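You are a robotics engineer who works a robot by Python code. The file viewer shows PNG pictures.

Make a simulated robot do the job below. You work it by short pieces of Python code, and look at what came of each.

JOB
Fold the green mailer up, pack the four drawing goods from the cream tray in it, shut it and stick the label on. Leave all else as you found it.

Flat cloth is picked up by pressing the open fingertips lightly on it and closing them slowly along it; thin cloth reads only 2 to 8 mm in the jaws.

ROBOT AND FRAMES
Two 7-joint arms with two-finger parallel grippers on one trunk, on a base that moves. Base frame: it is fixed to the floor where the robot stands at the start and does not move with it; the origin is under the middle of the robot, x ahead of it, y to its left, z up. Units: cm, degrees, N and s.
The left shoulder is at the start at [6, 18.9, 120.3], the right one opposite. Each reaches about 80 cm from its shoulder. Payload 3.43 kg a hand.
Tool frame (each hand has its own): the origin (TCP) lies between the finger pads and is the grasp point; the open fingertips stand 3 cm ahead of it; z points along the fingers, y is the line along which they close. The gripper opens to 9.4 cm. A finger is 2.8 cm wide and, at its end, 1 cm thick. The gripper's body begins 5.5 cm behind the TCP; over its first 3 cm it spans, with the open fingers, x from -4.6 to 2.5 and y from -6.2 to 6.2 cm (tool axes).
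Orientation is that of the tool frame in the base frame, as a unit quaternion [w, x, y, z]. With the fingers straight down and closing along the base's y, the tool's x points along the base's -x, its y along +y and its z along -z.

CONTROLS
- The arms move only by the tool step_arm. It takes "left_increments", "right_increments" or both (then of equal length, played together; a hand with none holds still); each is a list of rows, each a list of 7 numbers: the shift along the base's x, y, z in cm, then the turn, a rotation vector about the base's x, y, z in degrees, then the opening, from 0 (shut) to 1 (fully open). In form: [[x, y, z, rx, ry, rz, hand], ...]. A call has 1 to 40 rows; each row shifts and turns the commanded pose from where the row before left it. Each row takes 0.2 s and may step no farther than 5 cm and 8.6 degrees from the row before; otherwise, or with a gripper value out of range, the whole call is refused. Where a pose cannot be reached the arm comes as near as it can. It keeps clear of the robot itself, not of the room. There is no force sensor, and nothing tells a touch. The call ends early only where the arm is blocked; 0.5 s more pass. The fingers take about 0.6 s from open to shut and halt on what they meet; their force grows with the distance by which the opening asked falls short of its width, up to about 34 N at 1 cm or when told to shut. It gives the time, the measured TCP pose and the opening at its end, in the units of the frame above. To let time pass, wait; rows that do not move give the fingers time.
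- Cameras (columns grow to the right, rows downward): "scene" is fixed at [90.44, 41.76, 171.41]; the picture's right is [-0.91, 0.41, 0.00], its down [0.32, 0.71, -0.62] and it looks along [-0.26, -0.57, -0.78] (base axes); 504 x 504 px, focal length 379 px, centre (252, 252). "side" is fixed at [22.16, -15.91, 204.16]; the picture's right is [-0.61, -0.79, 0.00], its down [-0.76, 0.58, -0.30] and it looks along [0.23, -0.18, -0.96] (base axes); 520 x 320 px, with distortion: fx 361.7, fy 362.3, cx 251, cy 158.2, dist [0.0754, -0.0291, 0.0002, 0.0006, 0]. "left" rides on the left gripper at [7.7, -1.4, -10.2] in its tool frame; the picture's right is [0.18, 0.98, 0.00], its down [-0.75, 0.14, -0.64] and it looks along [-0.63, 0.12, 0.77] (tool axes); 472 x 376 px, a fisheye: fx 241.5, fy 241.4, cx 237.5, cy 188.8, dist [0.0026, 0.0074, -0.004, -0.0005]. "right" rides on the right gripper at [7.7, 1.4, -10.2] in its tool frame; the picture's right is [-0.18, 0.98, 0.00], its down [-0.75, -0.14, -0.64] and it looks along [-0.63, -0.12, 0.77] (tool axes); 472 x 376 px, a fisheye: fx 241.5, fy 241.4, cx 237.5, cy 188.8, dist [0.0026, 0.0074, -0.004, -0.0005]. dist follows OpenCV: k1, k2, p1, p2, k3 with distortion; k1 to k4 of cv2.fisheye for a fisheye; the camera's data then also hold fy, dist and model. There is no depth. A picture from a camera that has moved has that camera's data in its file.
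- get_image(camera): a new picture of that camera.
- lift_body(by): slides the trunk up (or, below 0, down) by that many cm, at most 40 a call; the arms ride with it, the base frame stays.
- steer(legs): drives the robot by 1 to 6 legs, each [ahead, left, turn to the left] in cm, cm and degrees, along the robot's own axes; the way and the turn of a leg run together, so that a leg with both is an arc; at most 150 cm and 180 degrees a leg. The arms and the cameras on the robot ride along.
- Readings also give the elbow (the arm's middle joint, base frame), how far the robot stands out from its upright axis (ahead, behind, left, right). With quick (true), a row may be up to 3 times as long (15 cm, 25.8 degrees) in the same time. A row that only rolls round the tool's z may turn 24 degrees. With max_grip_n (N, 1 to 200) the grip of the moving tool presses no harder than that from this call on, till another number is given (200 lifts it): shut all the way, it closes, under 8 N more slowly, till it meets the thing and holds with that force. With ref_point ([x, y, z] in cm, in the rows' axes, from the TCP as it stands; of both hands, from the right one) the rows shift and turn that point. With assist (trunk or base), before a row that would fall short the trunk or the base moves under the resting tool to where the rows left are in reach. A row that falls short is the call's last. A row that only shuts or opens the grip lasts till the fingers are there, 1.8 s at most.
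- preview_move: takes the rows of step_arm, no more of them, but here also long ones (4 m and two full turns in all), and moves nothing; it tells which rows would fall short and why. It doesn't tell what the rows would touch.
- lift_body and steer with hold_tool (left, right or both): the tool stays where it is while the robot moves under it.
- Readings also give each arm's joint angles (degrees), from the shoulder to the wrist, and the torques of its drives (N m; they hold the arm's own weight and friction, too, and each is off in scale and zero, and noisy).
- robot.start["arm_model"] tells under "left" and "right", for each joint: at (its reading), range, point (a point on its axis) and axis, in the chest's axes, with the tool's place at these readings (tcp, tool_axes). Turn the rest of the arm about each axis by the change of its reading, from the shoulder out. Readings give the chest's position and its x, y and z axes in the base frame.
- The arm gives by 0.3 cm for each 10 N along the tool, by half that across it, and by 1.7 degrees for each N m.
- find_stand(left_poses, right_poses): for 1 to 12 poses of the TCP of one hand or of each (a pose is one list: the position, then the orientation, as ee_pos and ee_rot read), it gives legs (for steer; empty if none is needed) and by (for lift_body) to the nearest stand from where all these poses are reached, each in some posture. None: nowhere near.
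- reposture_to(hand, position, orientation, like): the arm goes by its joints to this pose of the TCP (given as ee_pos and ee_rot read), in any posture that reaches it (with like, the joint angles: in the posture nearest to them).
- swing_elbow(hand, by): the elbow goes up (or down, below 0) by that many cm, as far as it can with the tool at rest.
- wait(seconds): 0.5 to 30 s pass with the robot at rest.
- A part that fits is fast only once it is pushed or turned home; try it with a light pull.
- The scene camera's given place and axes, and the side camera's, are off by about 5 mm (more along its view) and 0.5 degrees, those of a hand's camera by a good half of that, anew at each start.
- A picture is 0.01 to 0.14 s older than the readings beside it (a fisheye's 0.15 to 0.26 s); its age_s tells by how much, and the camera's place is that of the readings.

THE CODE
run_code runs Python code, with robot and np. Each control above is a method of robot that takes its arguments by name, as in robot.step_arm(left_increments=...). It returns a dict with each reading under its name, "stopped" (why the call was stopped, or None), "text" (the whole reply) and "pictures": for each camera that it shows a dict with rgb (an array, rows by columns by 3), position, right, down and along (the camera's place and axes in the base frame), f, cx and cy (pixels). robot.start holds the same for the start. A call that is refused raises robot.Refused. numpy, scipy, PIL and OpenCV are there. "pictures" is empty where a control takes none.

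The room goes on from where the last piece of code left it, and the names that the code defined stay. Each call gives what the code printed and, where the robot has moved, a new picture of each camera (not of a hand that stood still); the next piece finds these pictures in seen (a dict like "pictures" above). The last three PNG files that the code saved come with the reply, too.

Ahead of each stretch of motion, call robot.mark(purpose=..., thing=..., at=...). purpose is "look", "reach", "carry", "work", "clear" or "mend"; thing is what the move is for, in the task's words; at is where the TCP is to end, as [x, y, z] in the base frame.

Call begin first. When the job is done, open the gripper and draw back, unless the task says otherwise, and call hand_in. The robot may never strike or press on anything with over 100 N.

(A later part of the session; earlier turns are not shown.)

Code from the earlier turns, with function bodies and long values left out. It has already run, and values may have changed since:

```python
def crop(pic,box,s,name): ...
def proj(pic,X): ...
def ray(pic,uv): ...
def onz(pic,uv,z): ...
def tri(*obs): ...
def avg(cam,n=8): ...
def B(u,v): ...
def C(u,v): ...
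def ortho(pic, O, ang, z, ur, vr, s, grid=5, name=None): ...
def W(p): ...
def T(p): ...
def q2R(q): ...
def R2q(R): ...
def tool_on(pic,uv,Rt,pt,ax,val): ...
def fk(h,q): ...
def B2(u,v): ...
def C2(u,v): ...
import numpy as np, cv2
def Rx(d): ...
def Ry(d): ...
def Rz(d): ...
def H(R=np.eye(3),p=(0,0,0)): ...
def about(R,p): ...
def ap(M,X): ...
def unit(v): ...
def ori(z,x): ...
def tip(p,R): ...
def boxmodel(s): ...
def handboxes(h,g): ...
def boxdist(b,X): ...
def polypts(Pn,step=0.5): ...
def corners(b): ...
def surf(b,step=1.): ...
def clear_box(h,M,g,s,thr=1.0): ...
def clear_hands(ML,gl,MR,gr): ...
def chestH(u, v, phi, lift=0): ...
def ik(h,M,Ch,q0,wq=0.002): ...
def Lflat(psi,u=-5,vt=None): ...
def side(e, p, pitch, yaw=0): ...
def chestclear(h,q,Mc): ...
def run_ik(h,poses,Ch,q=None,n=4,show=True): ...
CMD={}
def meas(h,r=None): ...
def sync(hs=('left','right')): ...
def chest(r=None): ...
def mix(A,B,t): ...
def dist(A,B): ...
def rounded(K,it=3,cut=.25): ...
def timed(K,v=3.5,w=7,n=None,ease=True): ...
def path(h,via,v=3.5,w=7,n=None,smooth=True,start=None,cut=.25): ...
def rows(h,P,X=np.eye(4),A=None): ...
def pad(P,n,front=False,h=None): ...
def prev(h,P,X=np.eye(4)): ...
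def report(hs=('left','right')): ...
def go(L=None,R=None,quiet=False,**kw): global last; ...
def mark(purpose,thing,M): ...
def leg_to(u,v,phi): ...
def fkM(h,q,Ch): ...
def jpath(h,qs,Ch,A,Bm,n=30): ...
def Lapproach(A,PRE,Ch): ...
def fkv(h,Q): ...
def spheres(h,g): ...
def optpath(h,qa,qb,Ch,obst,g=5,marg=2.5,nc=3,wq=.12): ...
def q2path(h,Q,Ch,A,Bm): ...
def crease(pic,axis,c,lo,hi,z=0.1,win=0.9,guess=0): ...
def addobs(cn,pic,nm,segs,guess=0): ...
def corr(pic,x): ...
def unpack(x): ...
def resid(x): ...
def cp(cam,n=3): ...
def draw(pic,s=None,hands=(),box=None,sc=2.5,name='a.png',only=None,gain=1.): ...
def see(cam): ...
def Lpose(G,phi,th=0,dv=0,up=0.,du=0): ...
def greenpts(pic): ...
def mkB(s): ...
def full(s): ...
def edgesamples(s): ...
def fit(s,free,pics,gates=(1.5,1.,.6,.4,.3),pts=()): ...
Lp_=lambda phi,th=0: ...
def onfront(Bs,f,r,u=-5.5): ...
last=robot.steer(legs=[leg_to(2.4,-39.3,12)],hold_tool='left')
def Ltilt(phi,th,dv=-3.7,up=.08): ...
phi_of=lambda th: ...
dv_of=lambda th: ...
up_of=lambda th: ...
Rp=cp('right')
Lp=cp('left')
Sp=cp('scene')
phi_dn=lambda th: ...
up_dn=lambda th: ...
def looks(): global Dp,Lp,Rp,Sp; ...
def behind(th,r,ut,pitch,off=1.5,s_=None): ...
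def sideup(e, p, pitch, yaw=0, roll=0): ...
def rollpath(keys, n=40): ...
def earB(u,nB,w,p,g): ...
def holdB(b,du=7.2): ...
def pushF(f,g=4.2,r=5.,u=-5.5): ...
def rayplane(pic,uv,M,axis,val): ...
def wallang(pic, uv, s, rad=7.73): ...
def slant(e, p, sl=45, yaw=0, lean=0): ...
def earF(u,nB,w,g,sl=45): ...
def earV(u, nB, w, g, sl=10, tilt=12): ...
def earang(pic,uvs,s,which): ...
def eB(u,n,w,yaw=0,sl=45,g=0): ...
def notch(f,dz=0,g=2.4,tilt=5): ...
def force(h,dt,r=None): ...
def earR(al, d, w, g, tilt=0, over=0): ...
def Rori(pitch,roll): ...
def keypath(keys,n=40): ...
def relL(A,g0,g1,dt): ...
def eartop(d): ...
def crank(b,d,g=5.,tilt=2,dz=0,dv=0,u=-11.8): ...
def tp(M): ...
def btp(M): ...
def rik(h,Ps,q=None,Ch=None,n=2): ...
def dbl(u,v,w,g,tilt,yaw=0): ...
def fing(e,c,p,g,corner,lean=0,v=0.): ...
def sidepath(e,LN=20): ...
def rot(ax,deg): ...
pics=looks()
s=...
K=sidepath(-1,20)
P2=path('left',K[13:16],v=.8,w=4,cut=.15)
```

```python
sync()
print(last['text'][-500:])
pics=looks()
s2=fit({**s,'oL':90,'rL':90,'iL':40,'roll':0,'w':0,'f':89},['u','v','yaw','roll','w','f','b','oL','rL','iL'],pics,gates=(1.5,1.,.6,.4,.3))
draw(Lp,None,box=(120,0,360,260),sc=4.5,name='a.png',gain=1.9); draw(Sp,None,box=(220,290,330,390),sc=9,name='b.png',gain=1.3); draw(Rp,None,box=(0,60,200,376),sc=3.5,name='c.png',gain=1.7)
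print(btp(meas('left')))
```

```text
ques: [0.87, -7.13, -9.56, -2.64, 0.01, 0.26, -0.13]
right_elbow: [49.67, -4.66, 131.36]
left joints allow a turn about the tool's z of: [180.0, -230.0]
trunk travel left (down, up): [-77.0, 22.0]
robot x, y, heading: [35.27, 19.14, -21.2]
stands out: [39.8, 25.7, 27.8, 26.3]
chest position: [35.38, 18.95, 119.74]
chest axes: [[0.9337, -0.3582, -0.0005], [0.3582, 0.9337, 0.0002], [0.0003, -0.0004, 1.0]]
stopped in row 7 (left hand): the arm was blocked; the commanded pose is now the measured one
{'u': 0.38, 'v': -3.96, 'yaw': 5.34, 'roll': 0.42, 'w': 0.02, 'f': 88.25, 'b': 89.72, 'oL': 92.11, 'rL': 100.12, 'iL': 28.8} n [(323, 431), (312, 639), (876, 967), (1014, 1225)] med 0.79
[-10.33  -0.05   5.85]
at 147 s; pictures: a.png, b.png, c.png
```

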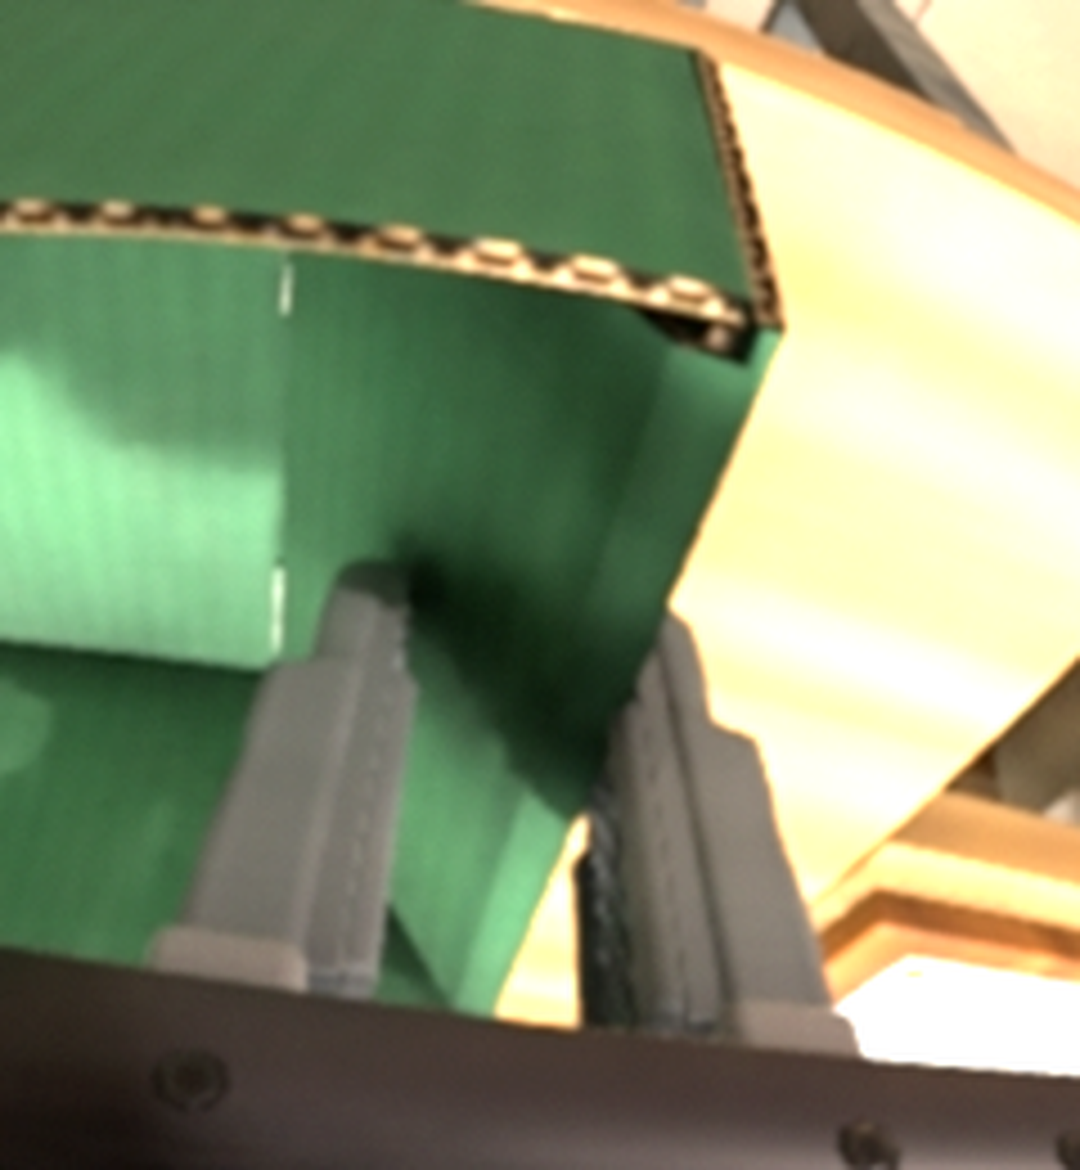

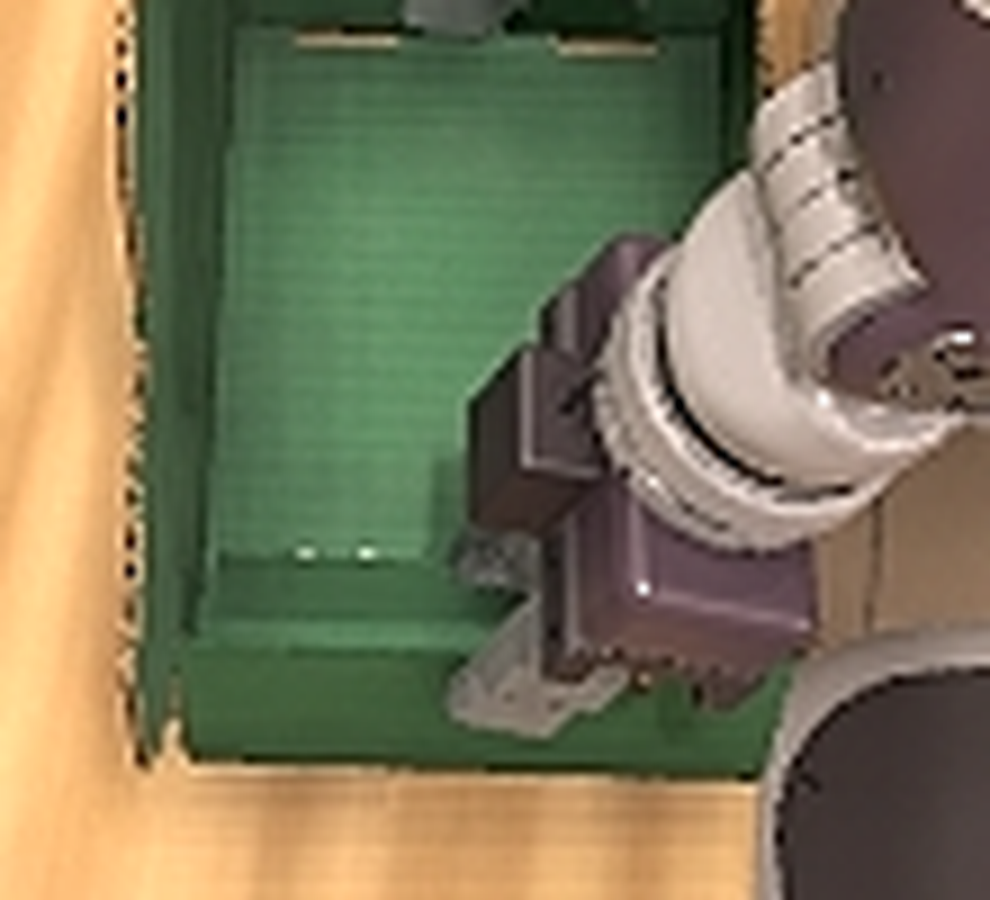

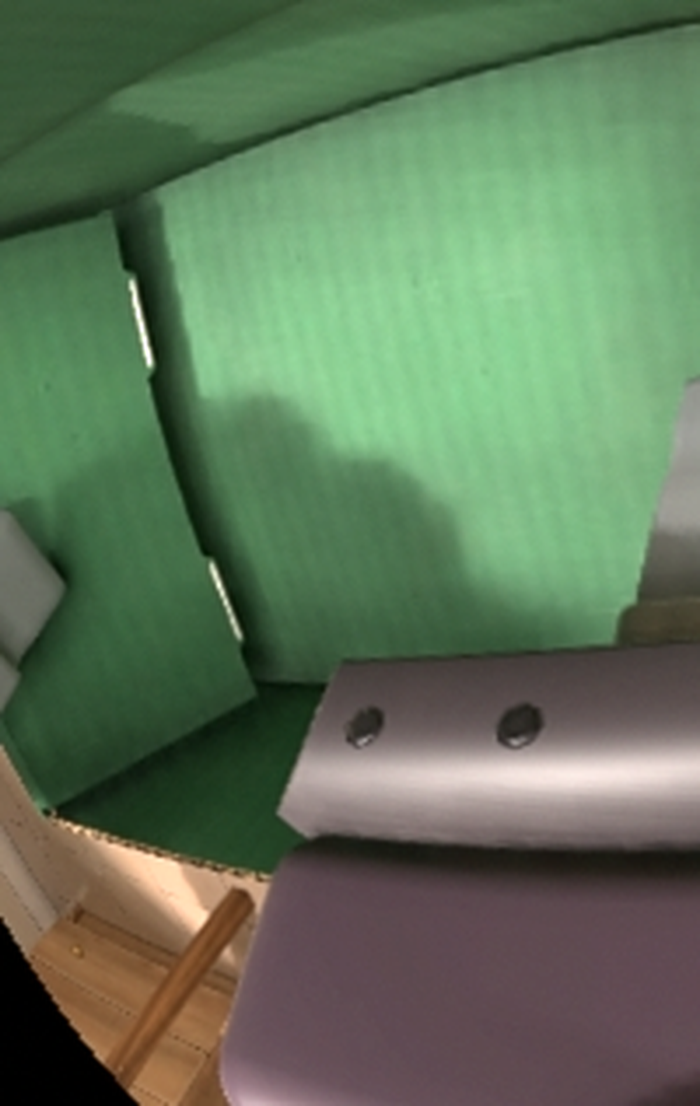

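```python
s=s2; Bn=mkB({**s,'w':0,'roll':0})@H(p=(0,0,-.12)); print(btp(meas('left')))
def strad(e,u,w,g,lean=20,v=0.): return (Bn@tip((e*u,v,w),Rx(lean)@side(e,(0,0,0),90)[:3,:3]),g/9.4)
tq0=np.array(last['left_joint torques'])
P2=[strad(-1,10.45,5.85,4.0),strad(-1,10.6,5.6,4.0),strad(-1,10.7,5.2,4.0),strad(-1,10.8,4.8,4.0)]
mark('mend','left side wall of the mailer',strad(-1,11.4,3.8,0)[0])
go(L=P2,R=[(CMD['right'],0)]*4)
print(force('left',np.array(last['left_joint torques'])-tq0))
pics=looks()
s2=fit({**s,'iL':40},['u','v','yaw','f','b','oL','rL','iL'],pics,gates=(1.5,1.,.6,.4,.3))
draw(Lp,None,box=(120,0,360,260),sc=4.5,name='a.png',gain=1.9); draw(Rp,None,box=(0,60,200,376),sc=3.5,name='c.png',gain=1.7)
```

```text
[-10.28  -0.43   5.85]
left tip [-10.53  -4.85   4.68] err [-0.18  0.12 -0.12] 0.3deg open 4.04 q [-28, 11, 73, 90, 29, -15, -7]
right tip [11.76 -1.6   2.35] err [-0.04  0.    0.  ] 0.4deg open 0.67 q [-8, 1, 92, 83, -164, 18, -4]
t 148.3 chest [  2.6 -39.4  39.6] stopped None
[-0.9 -2.3  5.5]
{'u': 0.14, 'v': -4.02, 'yaw': 5.38, 'f': 87.53, 'b': 89.58, 'oL': 92.39, 'rL': 93.66, 'iL': 45.38} n [(303, 424), (302, 626), (847, 967), (932, 1219)] med 0.8
at 148 s; pictures: scene, left, side, a.png, c.png
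```

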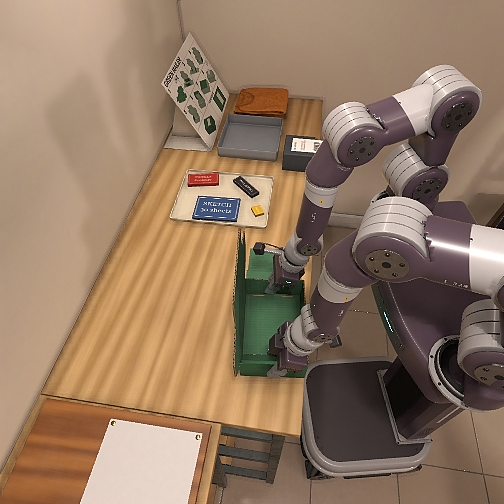

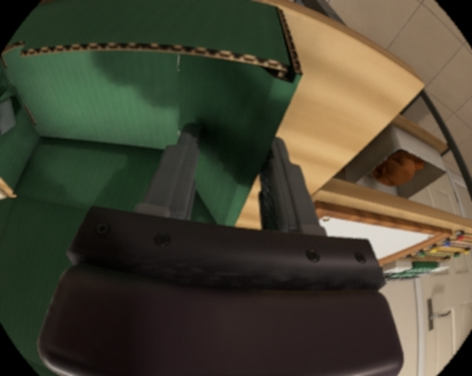

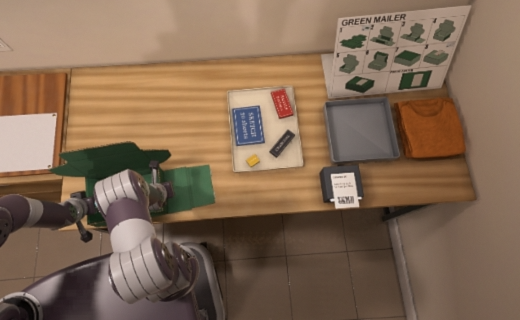

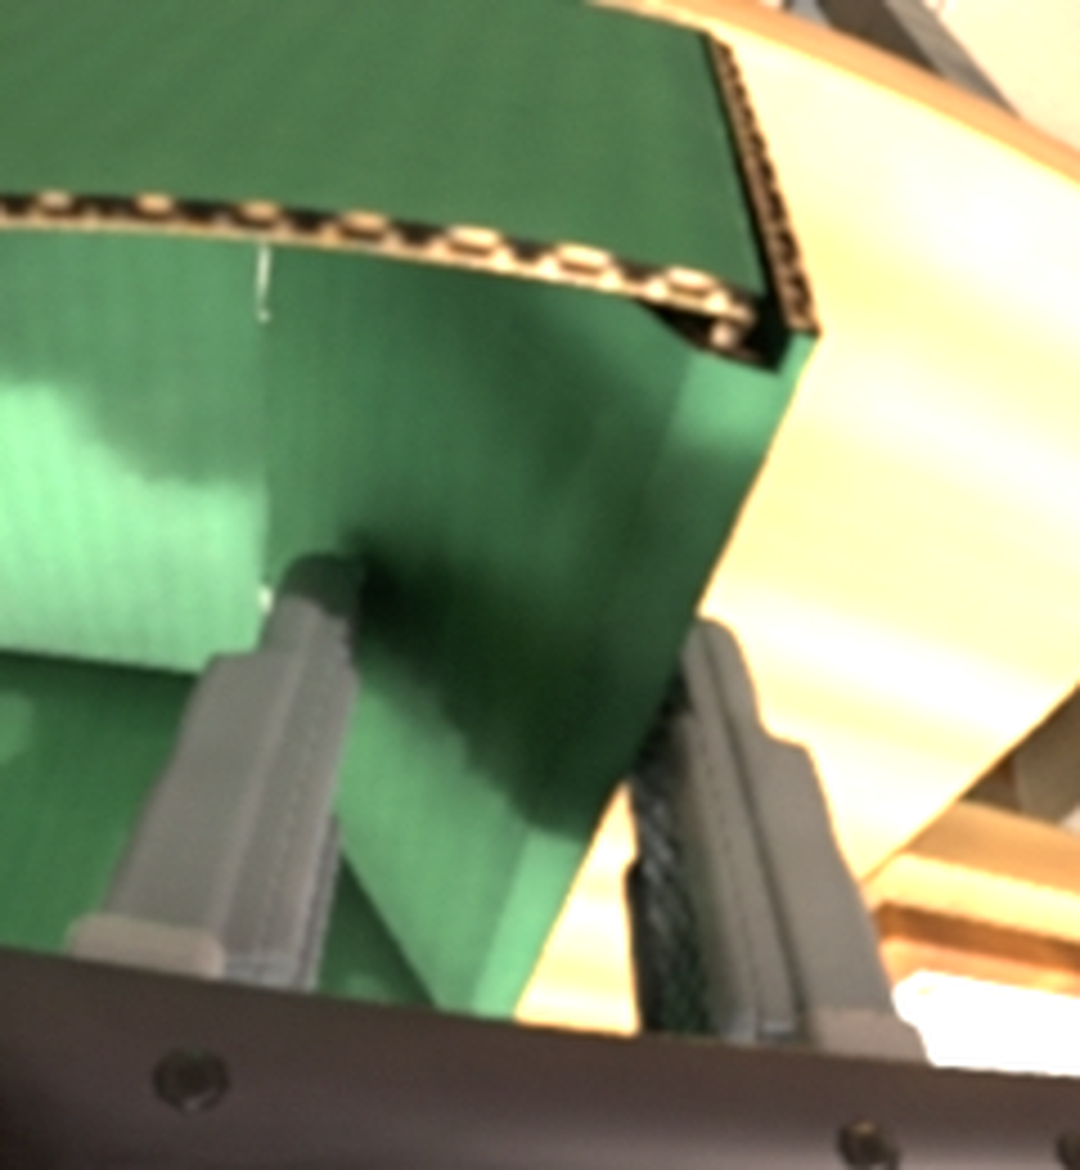

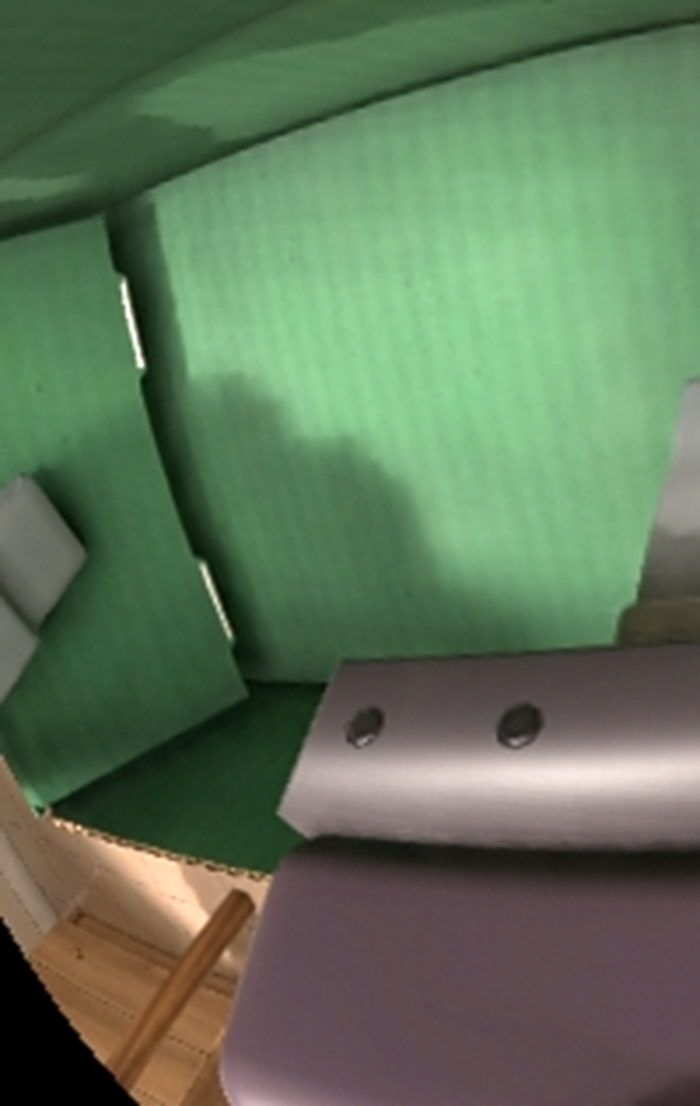

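```python
s=s2; Bn=mkB({**s,'u':.25,'w':0,'roll':0})@H(p=(0,0,-.12)); print(btp(meas('left')))
P2=[strad(-1,10.95,4.3,4.0),strad(-1,11.05,3.9,4.0),strad(-1,11.15,3.7,3.0),strad(-1,11.3,3.6,3.0),strad(-1,11.35,3.6,2.1)]
mark('work','left side wall of the mailer',strad(-1,11.4,3.6,0)[0])
go(L=P2)
print(force('left',np.array(last['left_joint torques'])-tq0))
pics=looks()
s2=fit({**s,'iL':70},['u','v','yaw','f','b','oL','rL','iL'],pics,gates=(1.5,1.,.6,.4,.3))
draw(Lp,None,box=(120,0,360,260),sc=4.5,name='a.png',gain=1.9); draw(Rp,None,box=(0,60,200,376),sc=3.5,name='c.png',gain=1.7)
```

```text
[-10.81   0.18   4.68]
left tip [-11.21  -4.94   3.55] err [-0.2   0.14 -0.05] 1.0deg open 2.45 q [-26, 12, 76, 86, 24, -15, -4]
t 150.0 chest [  2.5 -39.4  39.6] stopped None
[-1.7 -2.2  5.7]
{'u': -0.2, 'v': -4.04, 'yaw': 5.57, 'f': 89.11, 'b': 89.71, 'oL': 92.04, 'rL': 84.33, 'iL': 75.9} n [(305, 412), (331, 626), (871, 972), (946, 1186)] med 0.73
at 150 s; pictures: scene, left, side, a.png, c.png
```

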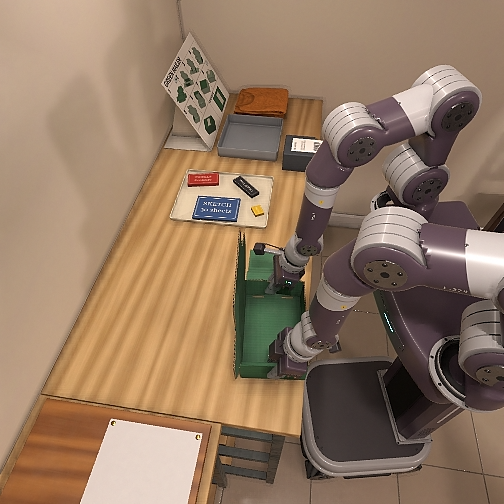

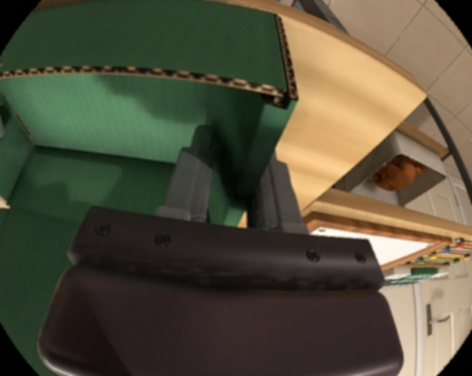

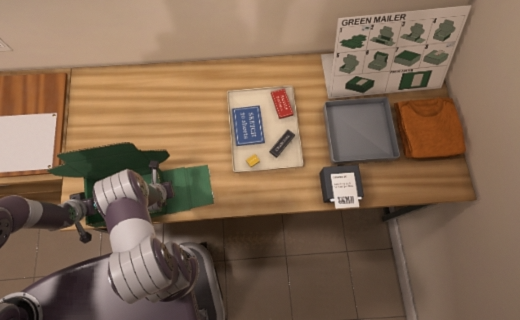

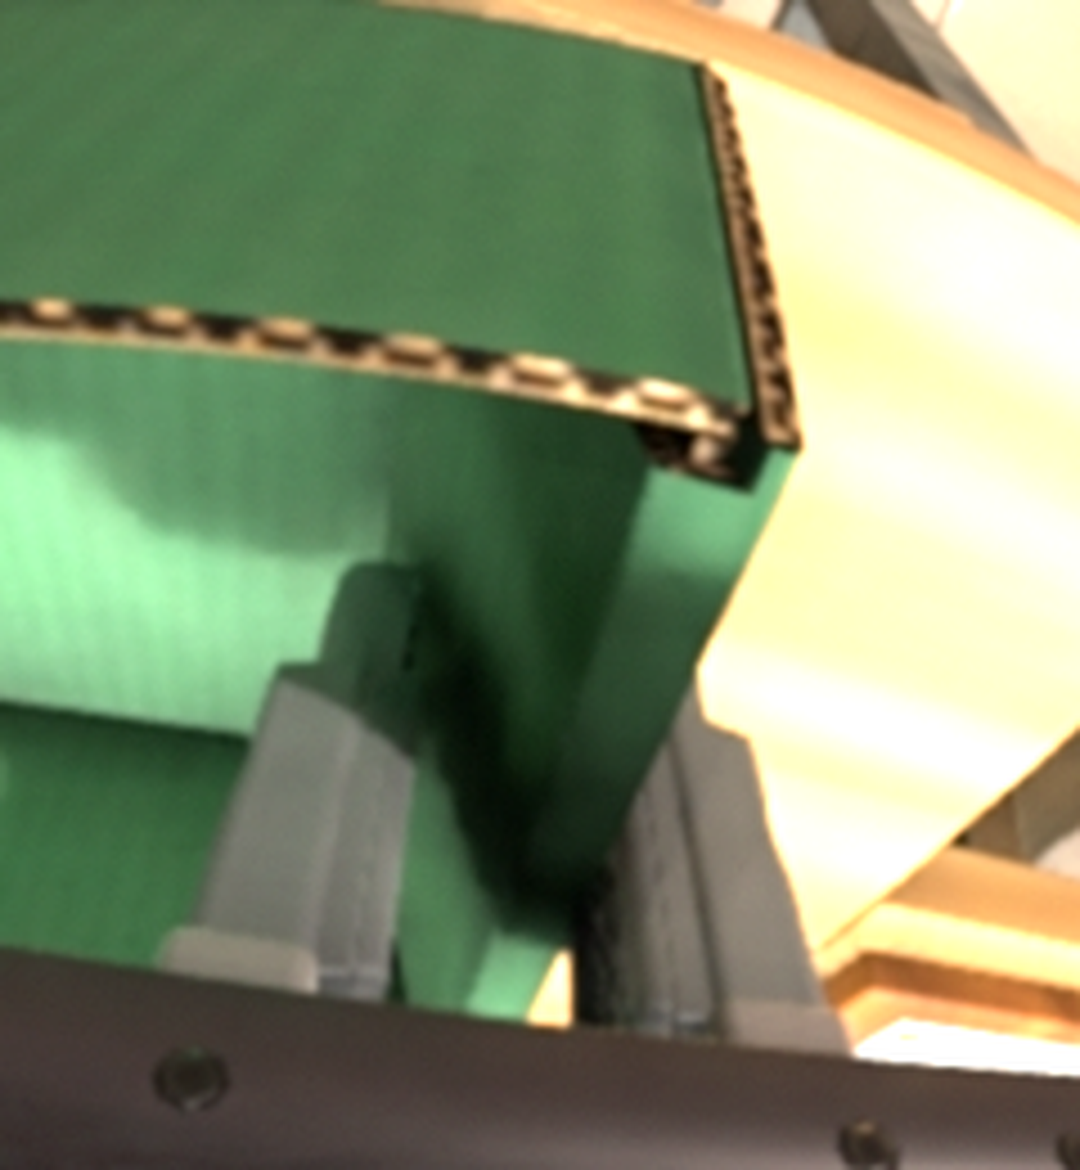

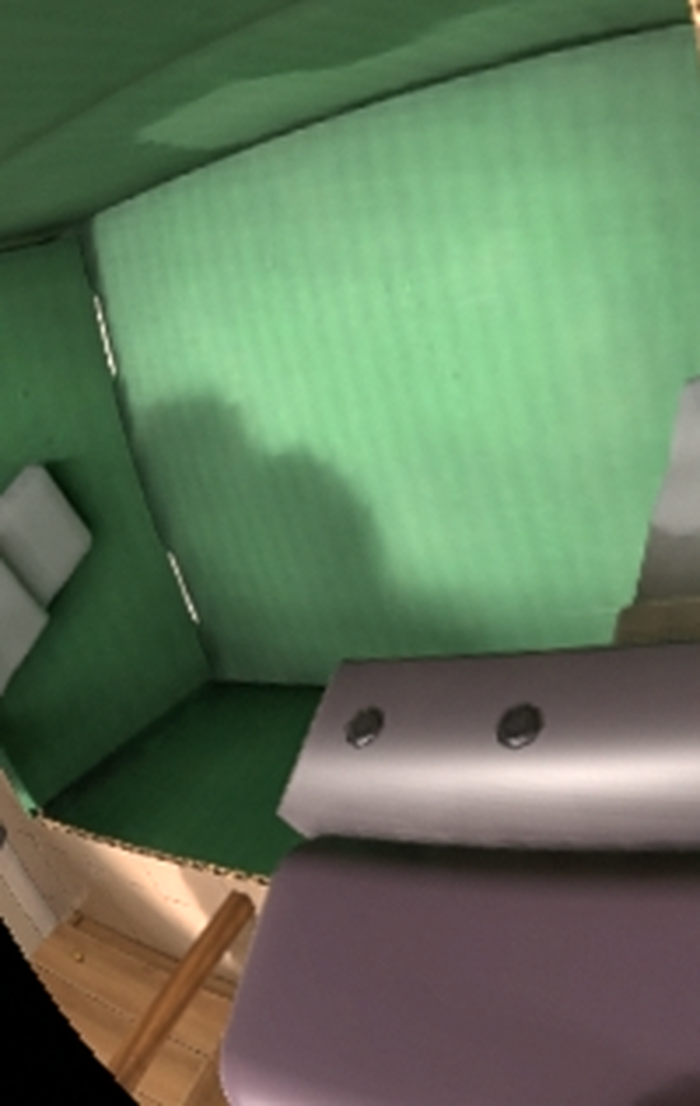

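```python
s=s2
M=CMD['left']; go(L=[(M,1.3/9.4),(M,0),(M,0)])
print(force('left',np.array(last['left_joint torques'])-tq0))
pics=looks()
s2=fit({**s,'iL':85},['u','v','yaw','roll','f','b','oL','rL','iL'],pics,gates=(1.5,1.,.6,.4,.3))
draw(Lp,None,box=(120,0,360,260),sc=4.5,name='a.png',gain=1.9); draw(Rp,None,box=(0,60,200,376),sc=3.5,name='c.png',gain=1.7)
```

```text
left tip [-11.16  -5.03   3.66] err [-0.22  0.05  0.06] 2.2deg open 1.97 q [-26, 10, 79, 85, 20, -14, -1]
t 151.1 chest [  2.6 -39.5  39.7] stopped None
[ 2.5 -1.7  2.8]
{'u': -0.24, 'v': -3.98, 'yaw': 5.37, 'roll': 0.29, 'f': 89.22, 'b': 89.86, 'oL': 92.24, 'rL': 79.42, 'iL': 89.98} n [(305, 403), (342, 635), (858, 963), (921, 1150)] med 0.71
at 151 s; pictures: scene, left, side, a.png, c.png
```

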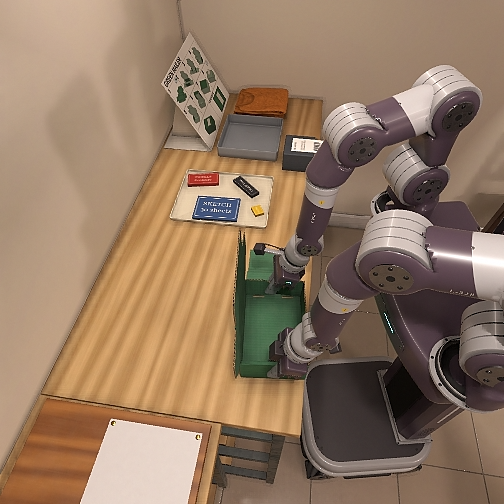

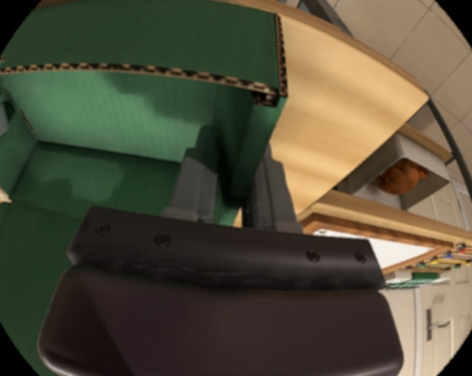

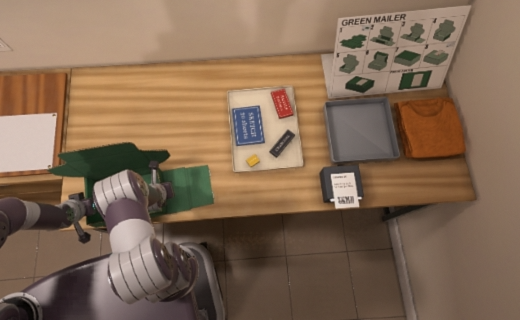

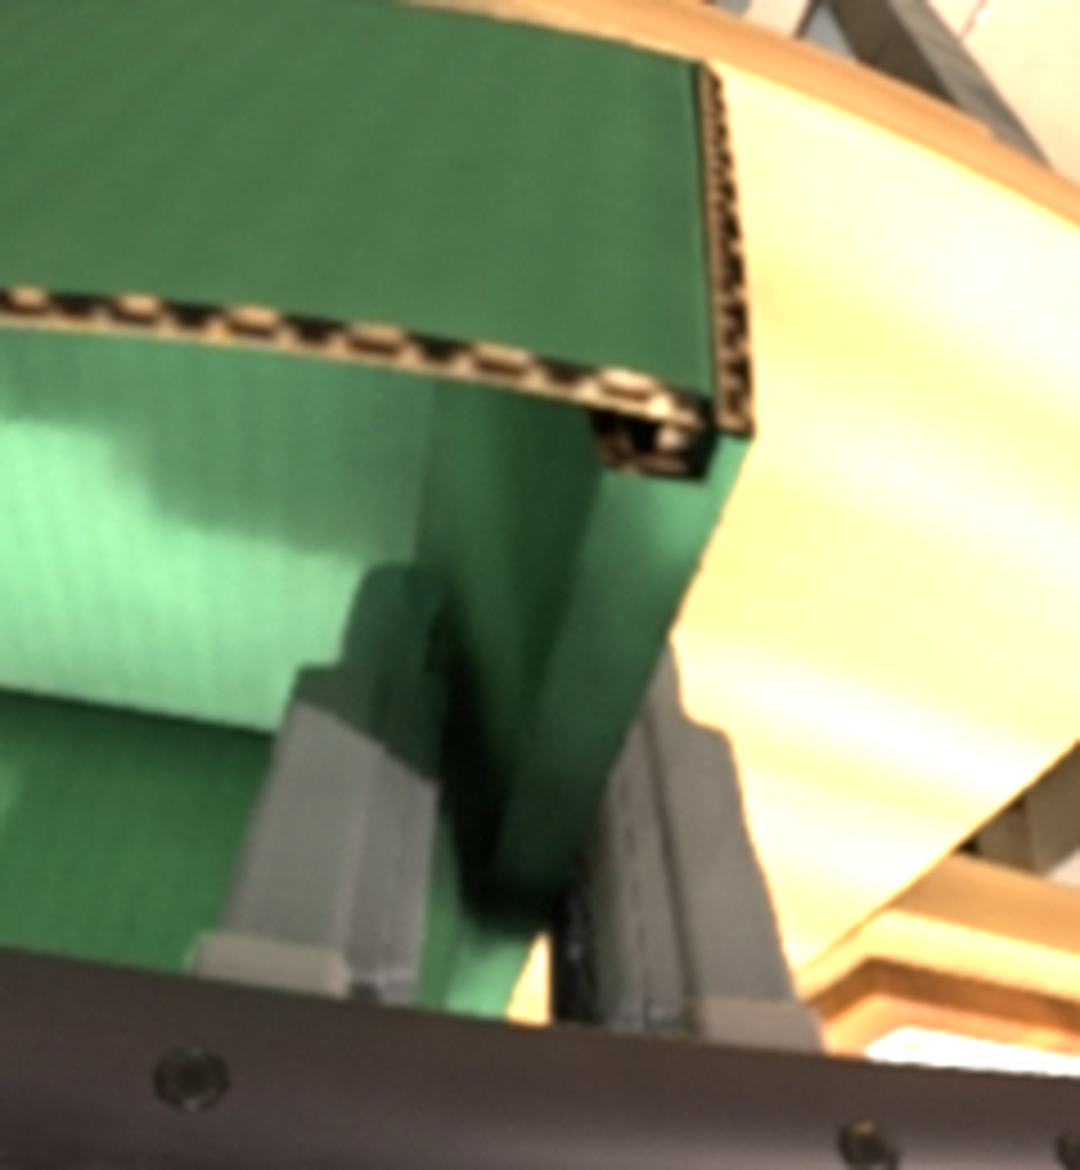

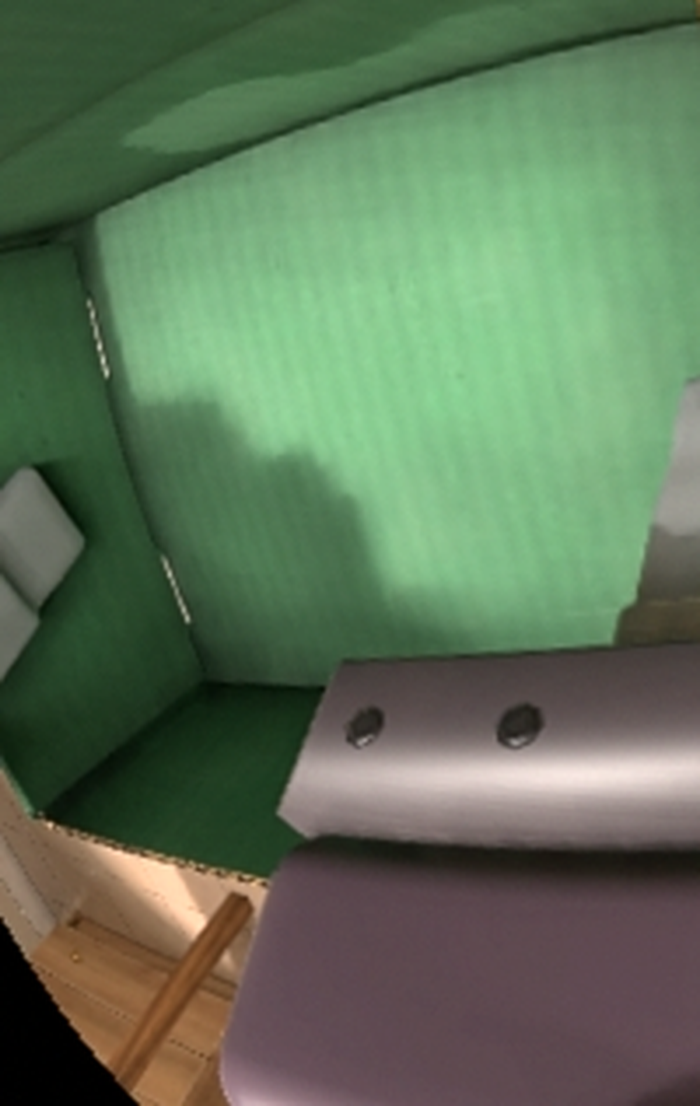

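```python
s=s2; Bn=mkB({**s,'w':0,'roll':0})@H(p=(0,0,-.12))
Rp=cp('right',6)
draw(Rp,full(s),box=(0,110,110,280),sc=7,name='a.png',gain=1.8,only=['base','iL'])
draw(Rp,None,box=(10,130,70,250),sc=10,name='b.png',gain=1.8)
for uv in [(25.5,145),(30.5,168),(47,219),(53.5,238),(21.5,129),(58,255)]:
    print(rayplane(Rp,uv,Bn,2,.25))
print((np.linalg.inv(Bn)@meas('left')).round(3),btp(meas('left')))
draw(Sp,None,box=(220,290,330,390),sc=9,name='c.png',gain=1.3)
```

```text
[-9.59524037  5.10556903  0.25      ]
[-9.66020321  2.62648932  0.25      ]
[-9.55526004 -3.18433258  0.25      ]
[-9.72949845 -5.53322694  0.25      ]
[-9.77018331  6.86772119  0.25      ]
[-10.28824767  -7.80495212   0.25      ]
[[ 1.2000e-02 -9.9900e-01  3.6000e-02 -1.1076e+01]
 [-9.4000e-01  1.0000e-03  3.4200e-01 -1.0450e+00]
 [-3.4100e-01 -3.8000e-02 -9.3900e-01  6.4800e+00]
 [ 0.0000e+00  0.0000e+00  0.0000e+00  1.0000e+00]] [-10.97  -0.02   3.66]
at 151 s; pictures: a.png, b.png, c.png
```

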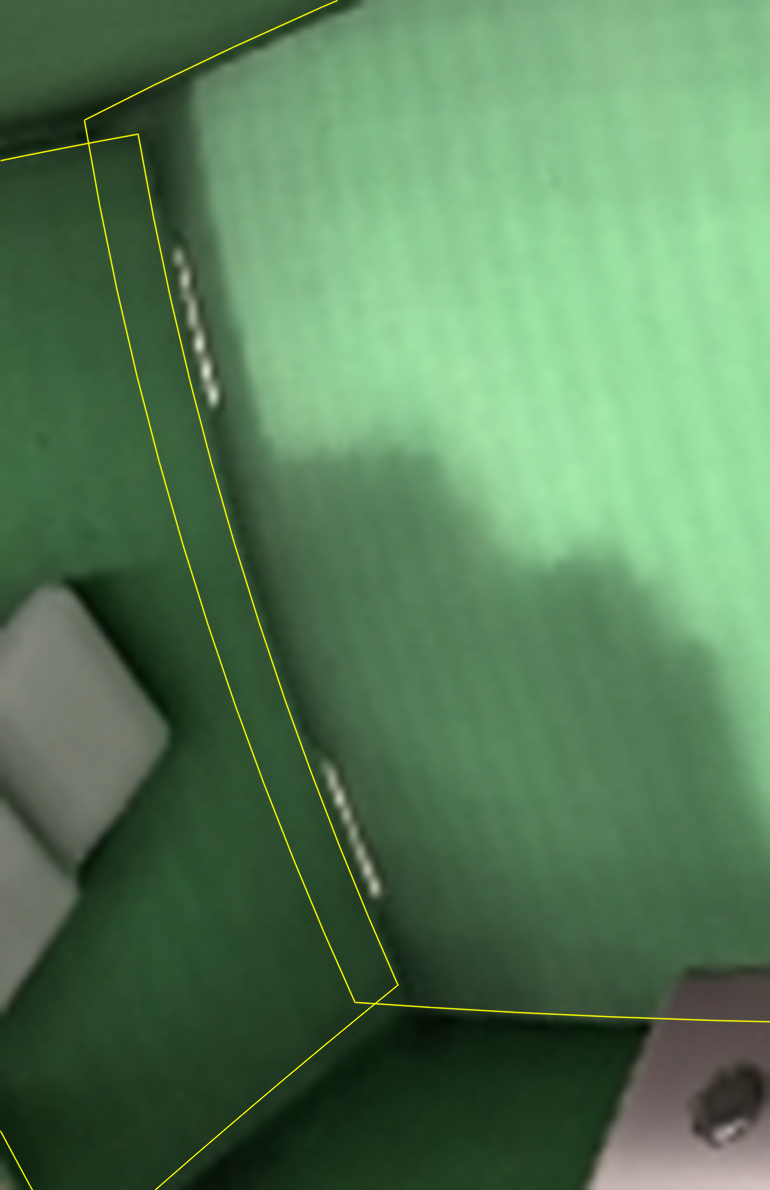

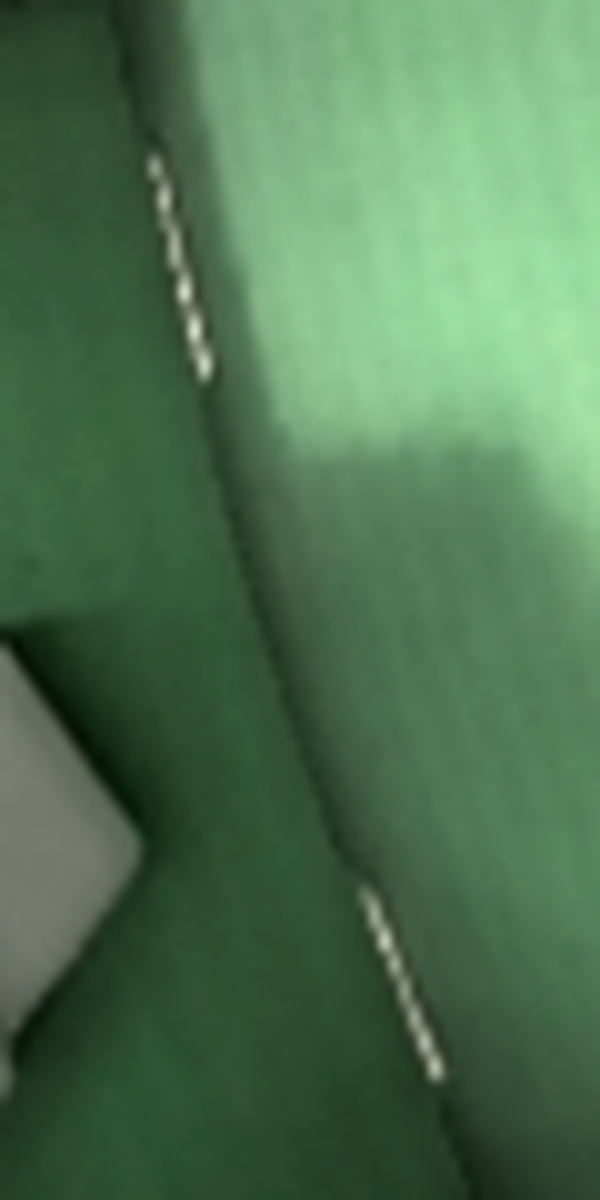

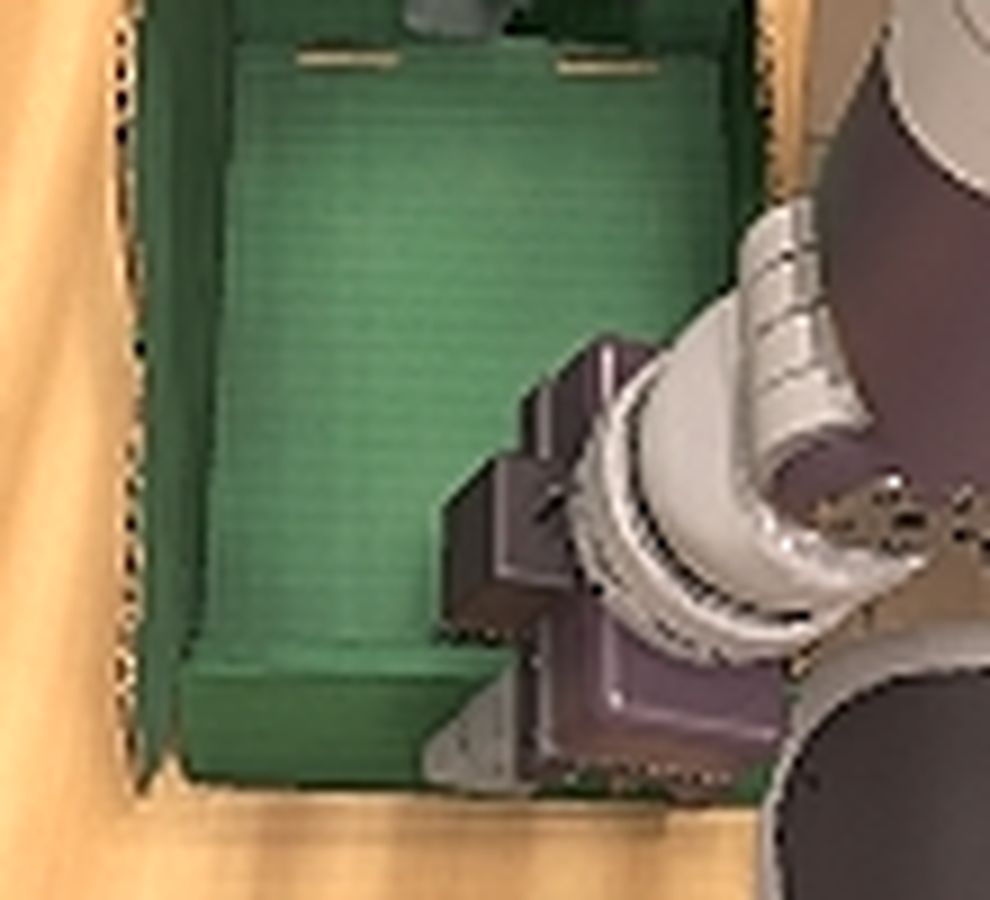

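```python
M=CMD['left']; piv=ap(Bn,np.array([[-12.0,0,6.0]]))[0]; av=Bn[:3,1]
P2=[(about(rot(av,-a),piv)@M,0) for a in (1.3,2.6,4,4,4,4)]
print(btp(P2[-1]),(np.linalg.inv(Bn)@P2[-1][0])[:3,2].round(3))
go(L=P2)
print((np.linalg.inv(Bn)@meas('left'))[:3,2].round(3))
pics=looks()
s2=fit({**s},['u','v','yaw','roll','f','b','oL','rL','iL'],pics,gates=(1.5,1.,.6,.4,.3))
draw(Lp,None,box=(120,0,360,260),sc=4.5,name='a.png',gain=1.9); draw(Rp,full(s2),box=(0,110,110,280),sc=6,name='b.png',gain=1.8,only=['base'])
```

```text
[-10.7   -0.09   3.68] [ 0.065  0.342 -0.937]
left tip [-11.02  -4.87   3.69] err [-0.16  0.2   0.  ] 0.6deg open 1.52 q [-23, 6, 84, 82, 8, -12, 10]
t 152.4 chest [  2.6 -39.5  39.7] stopped None
[ 0.075  0.341 -0.937]
{'u': 0.02, 'v': -4.02, 'yaw': 5.43, 'roll': 0.31, 'f': 88.82, 'b': 89.81, 'oL': 91.68, 'rL': 78.56, 'iL': 91.72} n [(310, 403), (323, 619), (871, 970), (860, 1071)] med 0.71
at 152 s; pictures: scene, left, side, a.png, b.png
```

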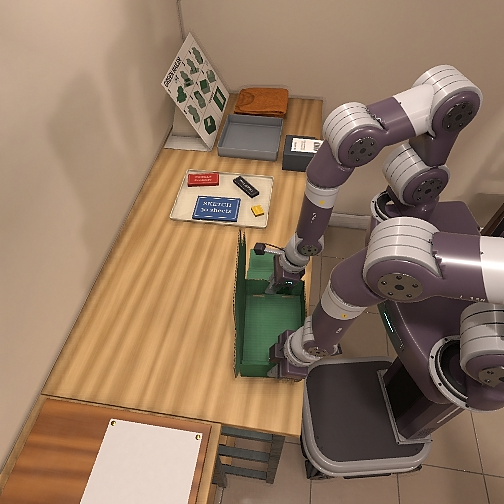

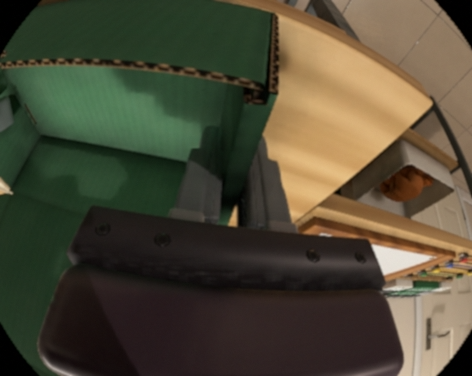

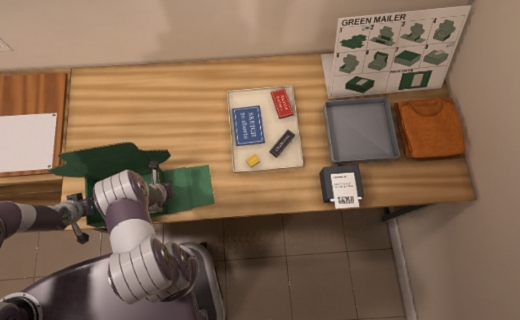

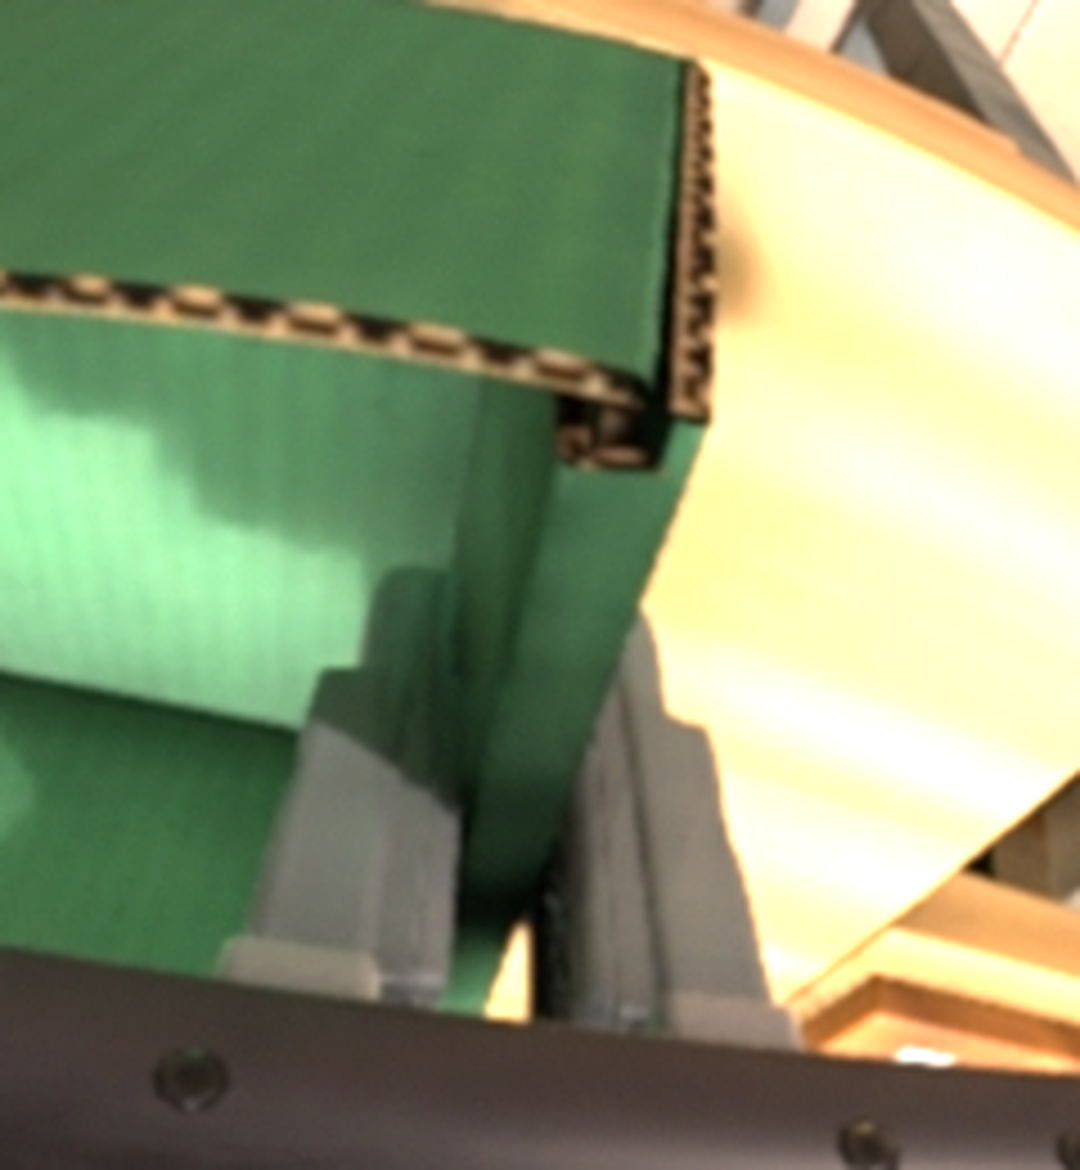

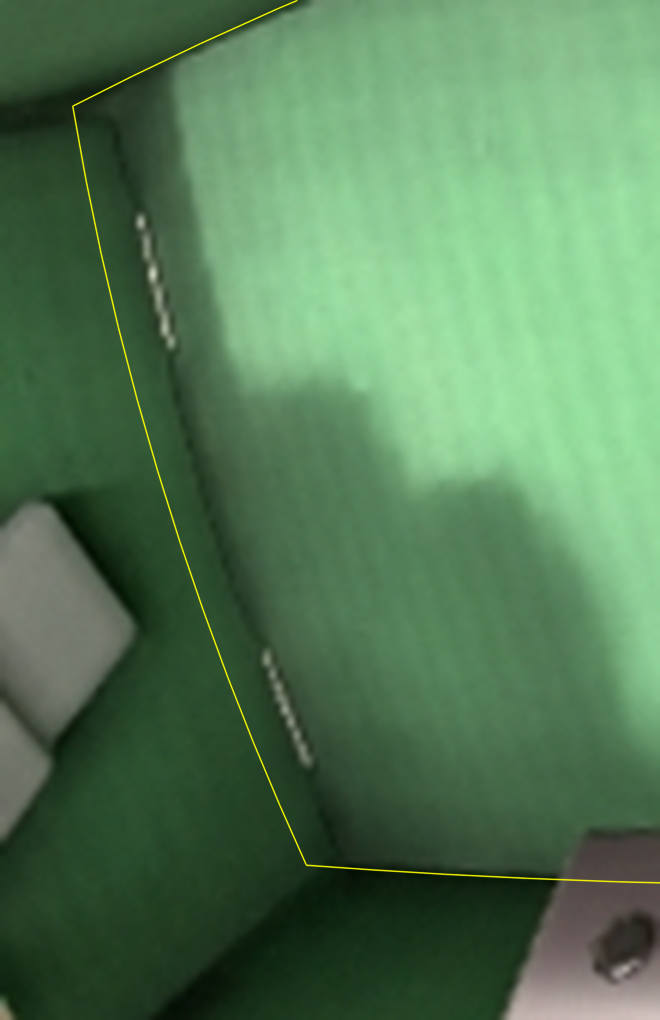

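```python
s=s2; Bn=mkB({**s,'w':0,'roll':0})@H(p=(0,0,-.12))
for uv in [(23.3,145.8),(28.7,167.8),(44.3,218.5),(51.3,237.5)]: print(rayplane(Rp,uv,Bn,2,.25))
print(btp(meas('left')))
M=CMD['left']
def strad(e,u,w,g,lean=20,v=0.,inw=0): return (Bn@tip((e*u,v,w),Ry(e*inw)@Rx(lean)@side(e,(0,0,0),90)[:3,:3]),g/9.4)
print((np.linalg.inv(Bn)@strad(-1,11,3,2,inw=4)[0])[:3,2].round(3))
P2=[(M,2.8/9.4),strad(-1,11.1,3.6,2.8,inw=2.5),strad(-1,11.25,2.9,2.8,inw=.5),strad(-1,11.3,2.2,2.8,inw=-.5),strad(-1,11.35,1.8,2.8,inw=-.5),strad(-1,11.4,1.8,2.8,inw=-.5),strad(-1,11.4,1.8,0,inw=-.5),strad(-1,11.4,1.8,0,inw=-.5),strad(-1,11.4,1.8,0,inw=-.5)]
print(clear_box('left',P2[-1][0],1.5,full(s),1.0))
go(L=P2)
print((np.linalg.inv(Bn)@meas('left'))[:3,2].round(3))
pics=looks()
s2=fit({**s},['u','v','yaw','roll','f','b','oL','rL','iL'],pics,gates=(1.5,1.,.6,.4,.3))
draw(Lp,None,box=(120,0,360,260),sc=4.5,name='a.png',gain=1.9); draw(Rp,full(s2),box=(0,110,110,280),sc=6,name='b.png',gain=1.8,only=['base'])
```

```text
[-10.03690962   5.17969986   0.25      ]
[-9.98293406  2.78003269  0.25      ]
[-10.01868535  -2.99221196   0.25      ]
[-10.09801167  -5.34274593   0.25      ]
[-11.07   0.2    3.69]
[ 0.066  0.342 -0.937]
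[('f+', 'efL', 0.6), ('f-', 'efL', 0.8), ('F+', 'efL', 0.6), ('F-', 'efL', 0.9), ('f+', 'ebL', 0.6), ('f-', 'ebL', 0.8), ('F+', 'ebL', 0.6), ('F-', 'ebL', 0.9), ('f+', 'oL', 0.4), ('F+', 'oL', 0.4), ('F+', 'rL', 0.5), ('F-', 'rL', 0.4), ('body', 'rL', 0.9), ('f-', 'iL', -0.5), ('F-', 'iL', -0.2), ('body', 'iL', 0.9)]
left tip [-11.51  -4.93   1.78] err [-0.19  0.17 -0.02] 0.5deg open 1.28 q [-27, 16, 77, 83, 26, -16, -6]
t 154.8 chest [  2.6 -39.5  39.7] stopped None
[-0.007  0.341 -0.94 ]
{'u': 0.05, 'v': -4.34, 'yaw': 6.75, 'roll': 0.08, 'f': 88.88, 'b': 89.66, 'oL': 91.03, 'rL': 74.3, 'iL': 94.61} n [(292, 379), (323, 626), (834, 956), (930, 1077)] med 0.65
at 155 s; pictures: scene, left, side, a.png, b.png
```

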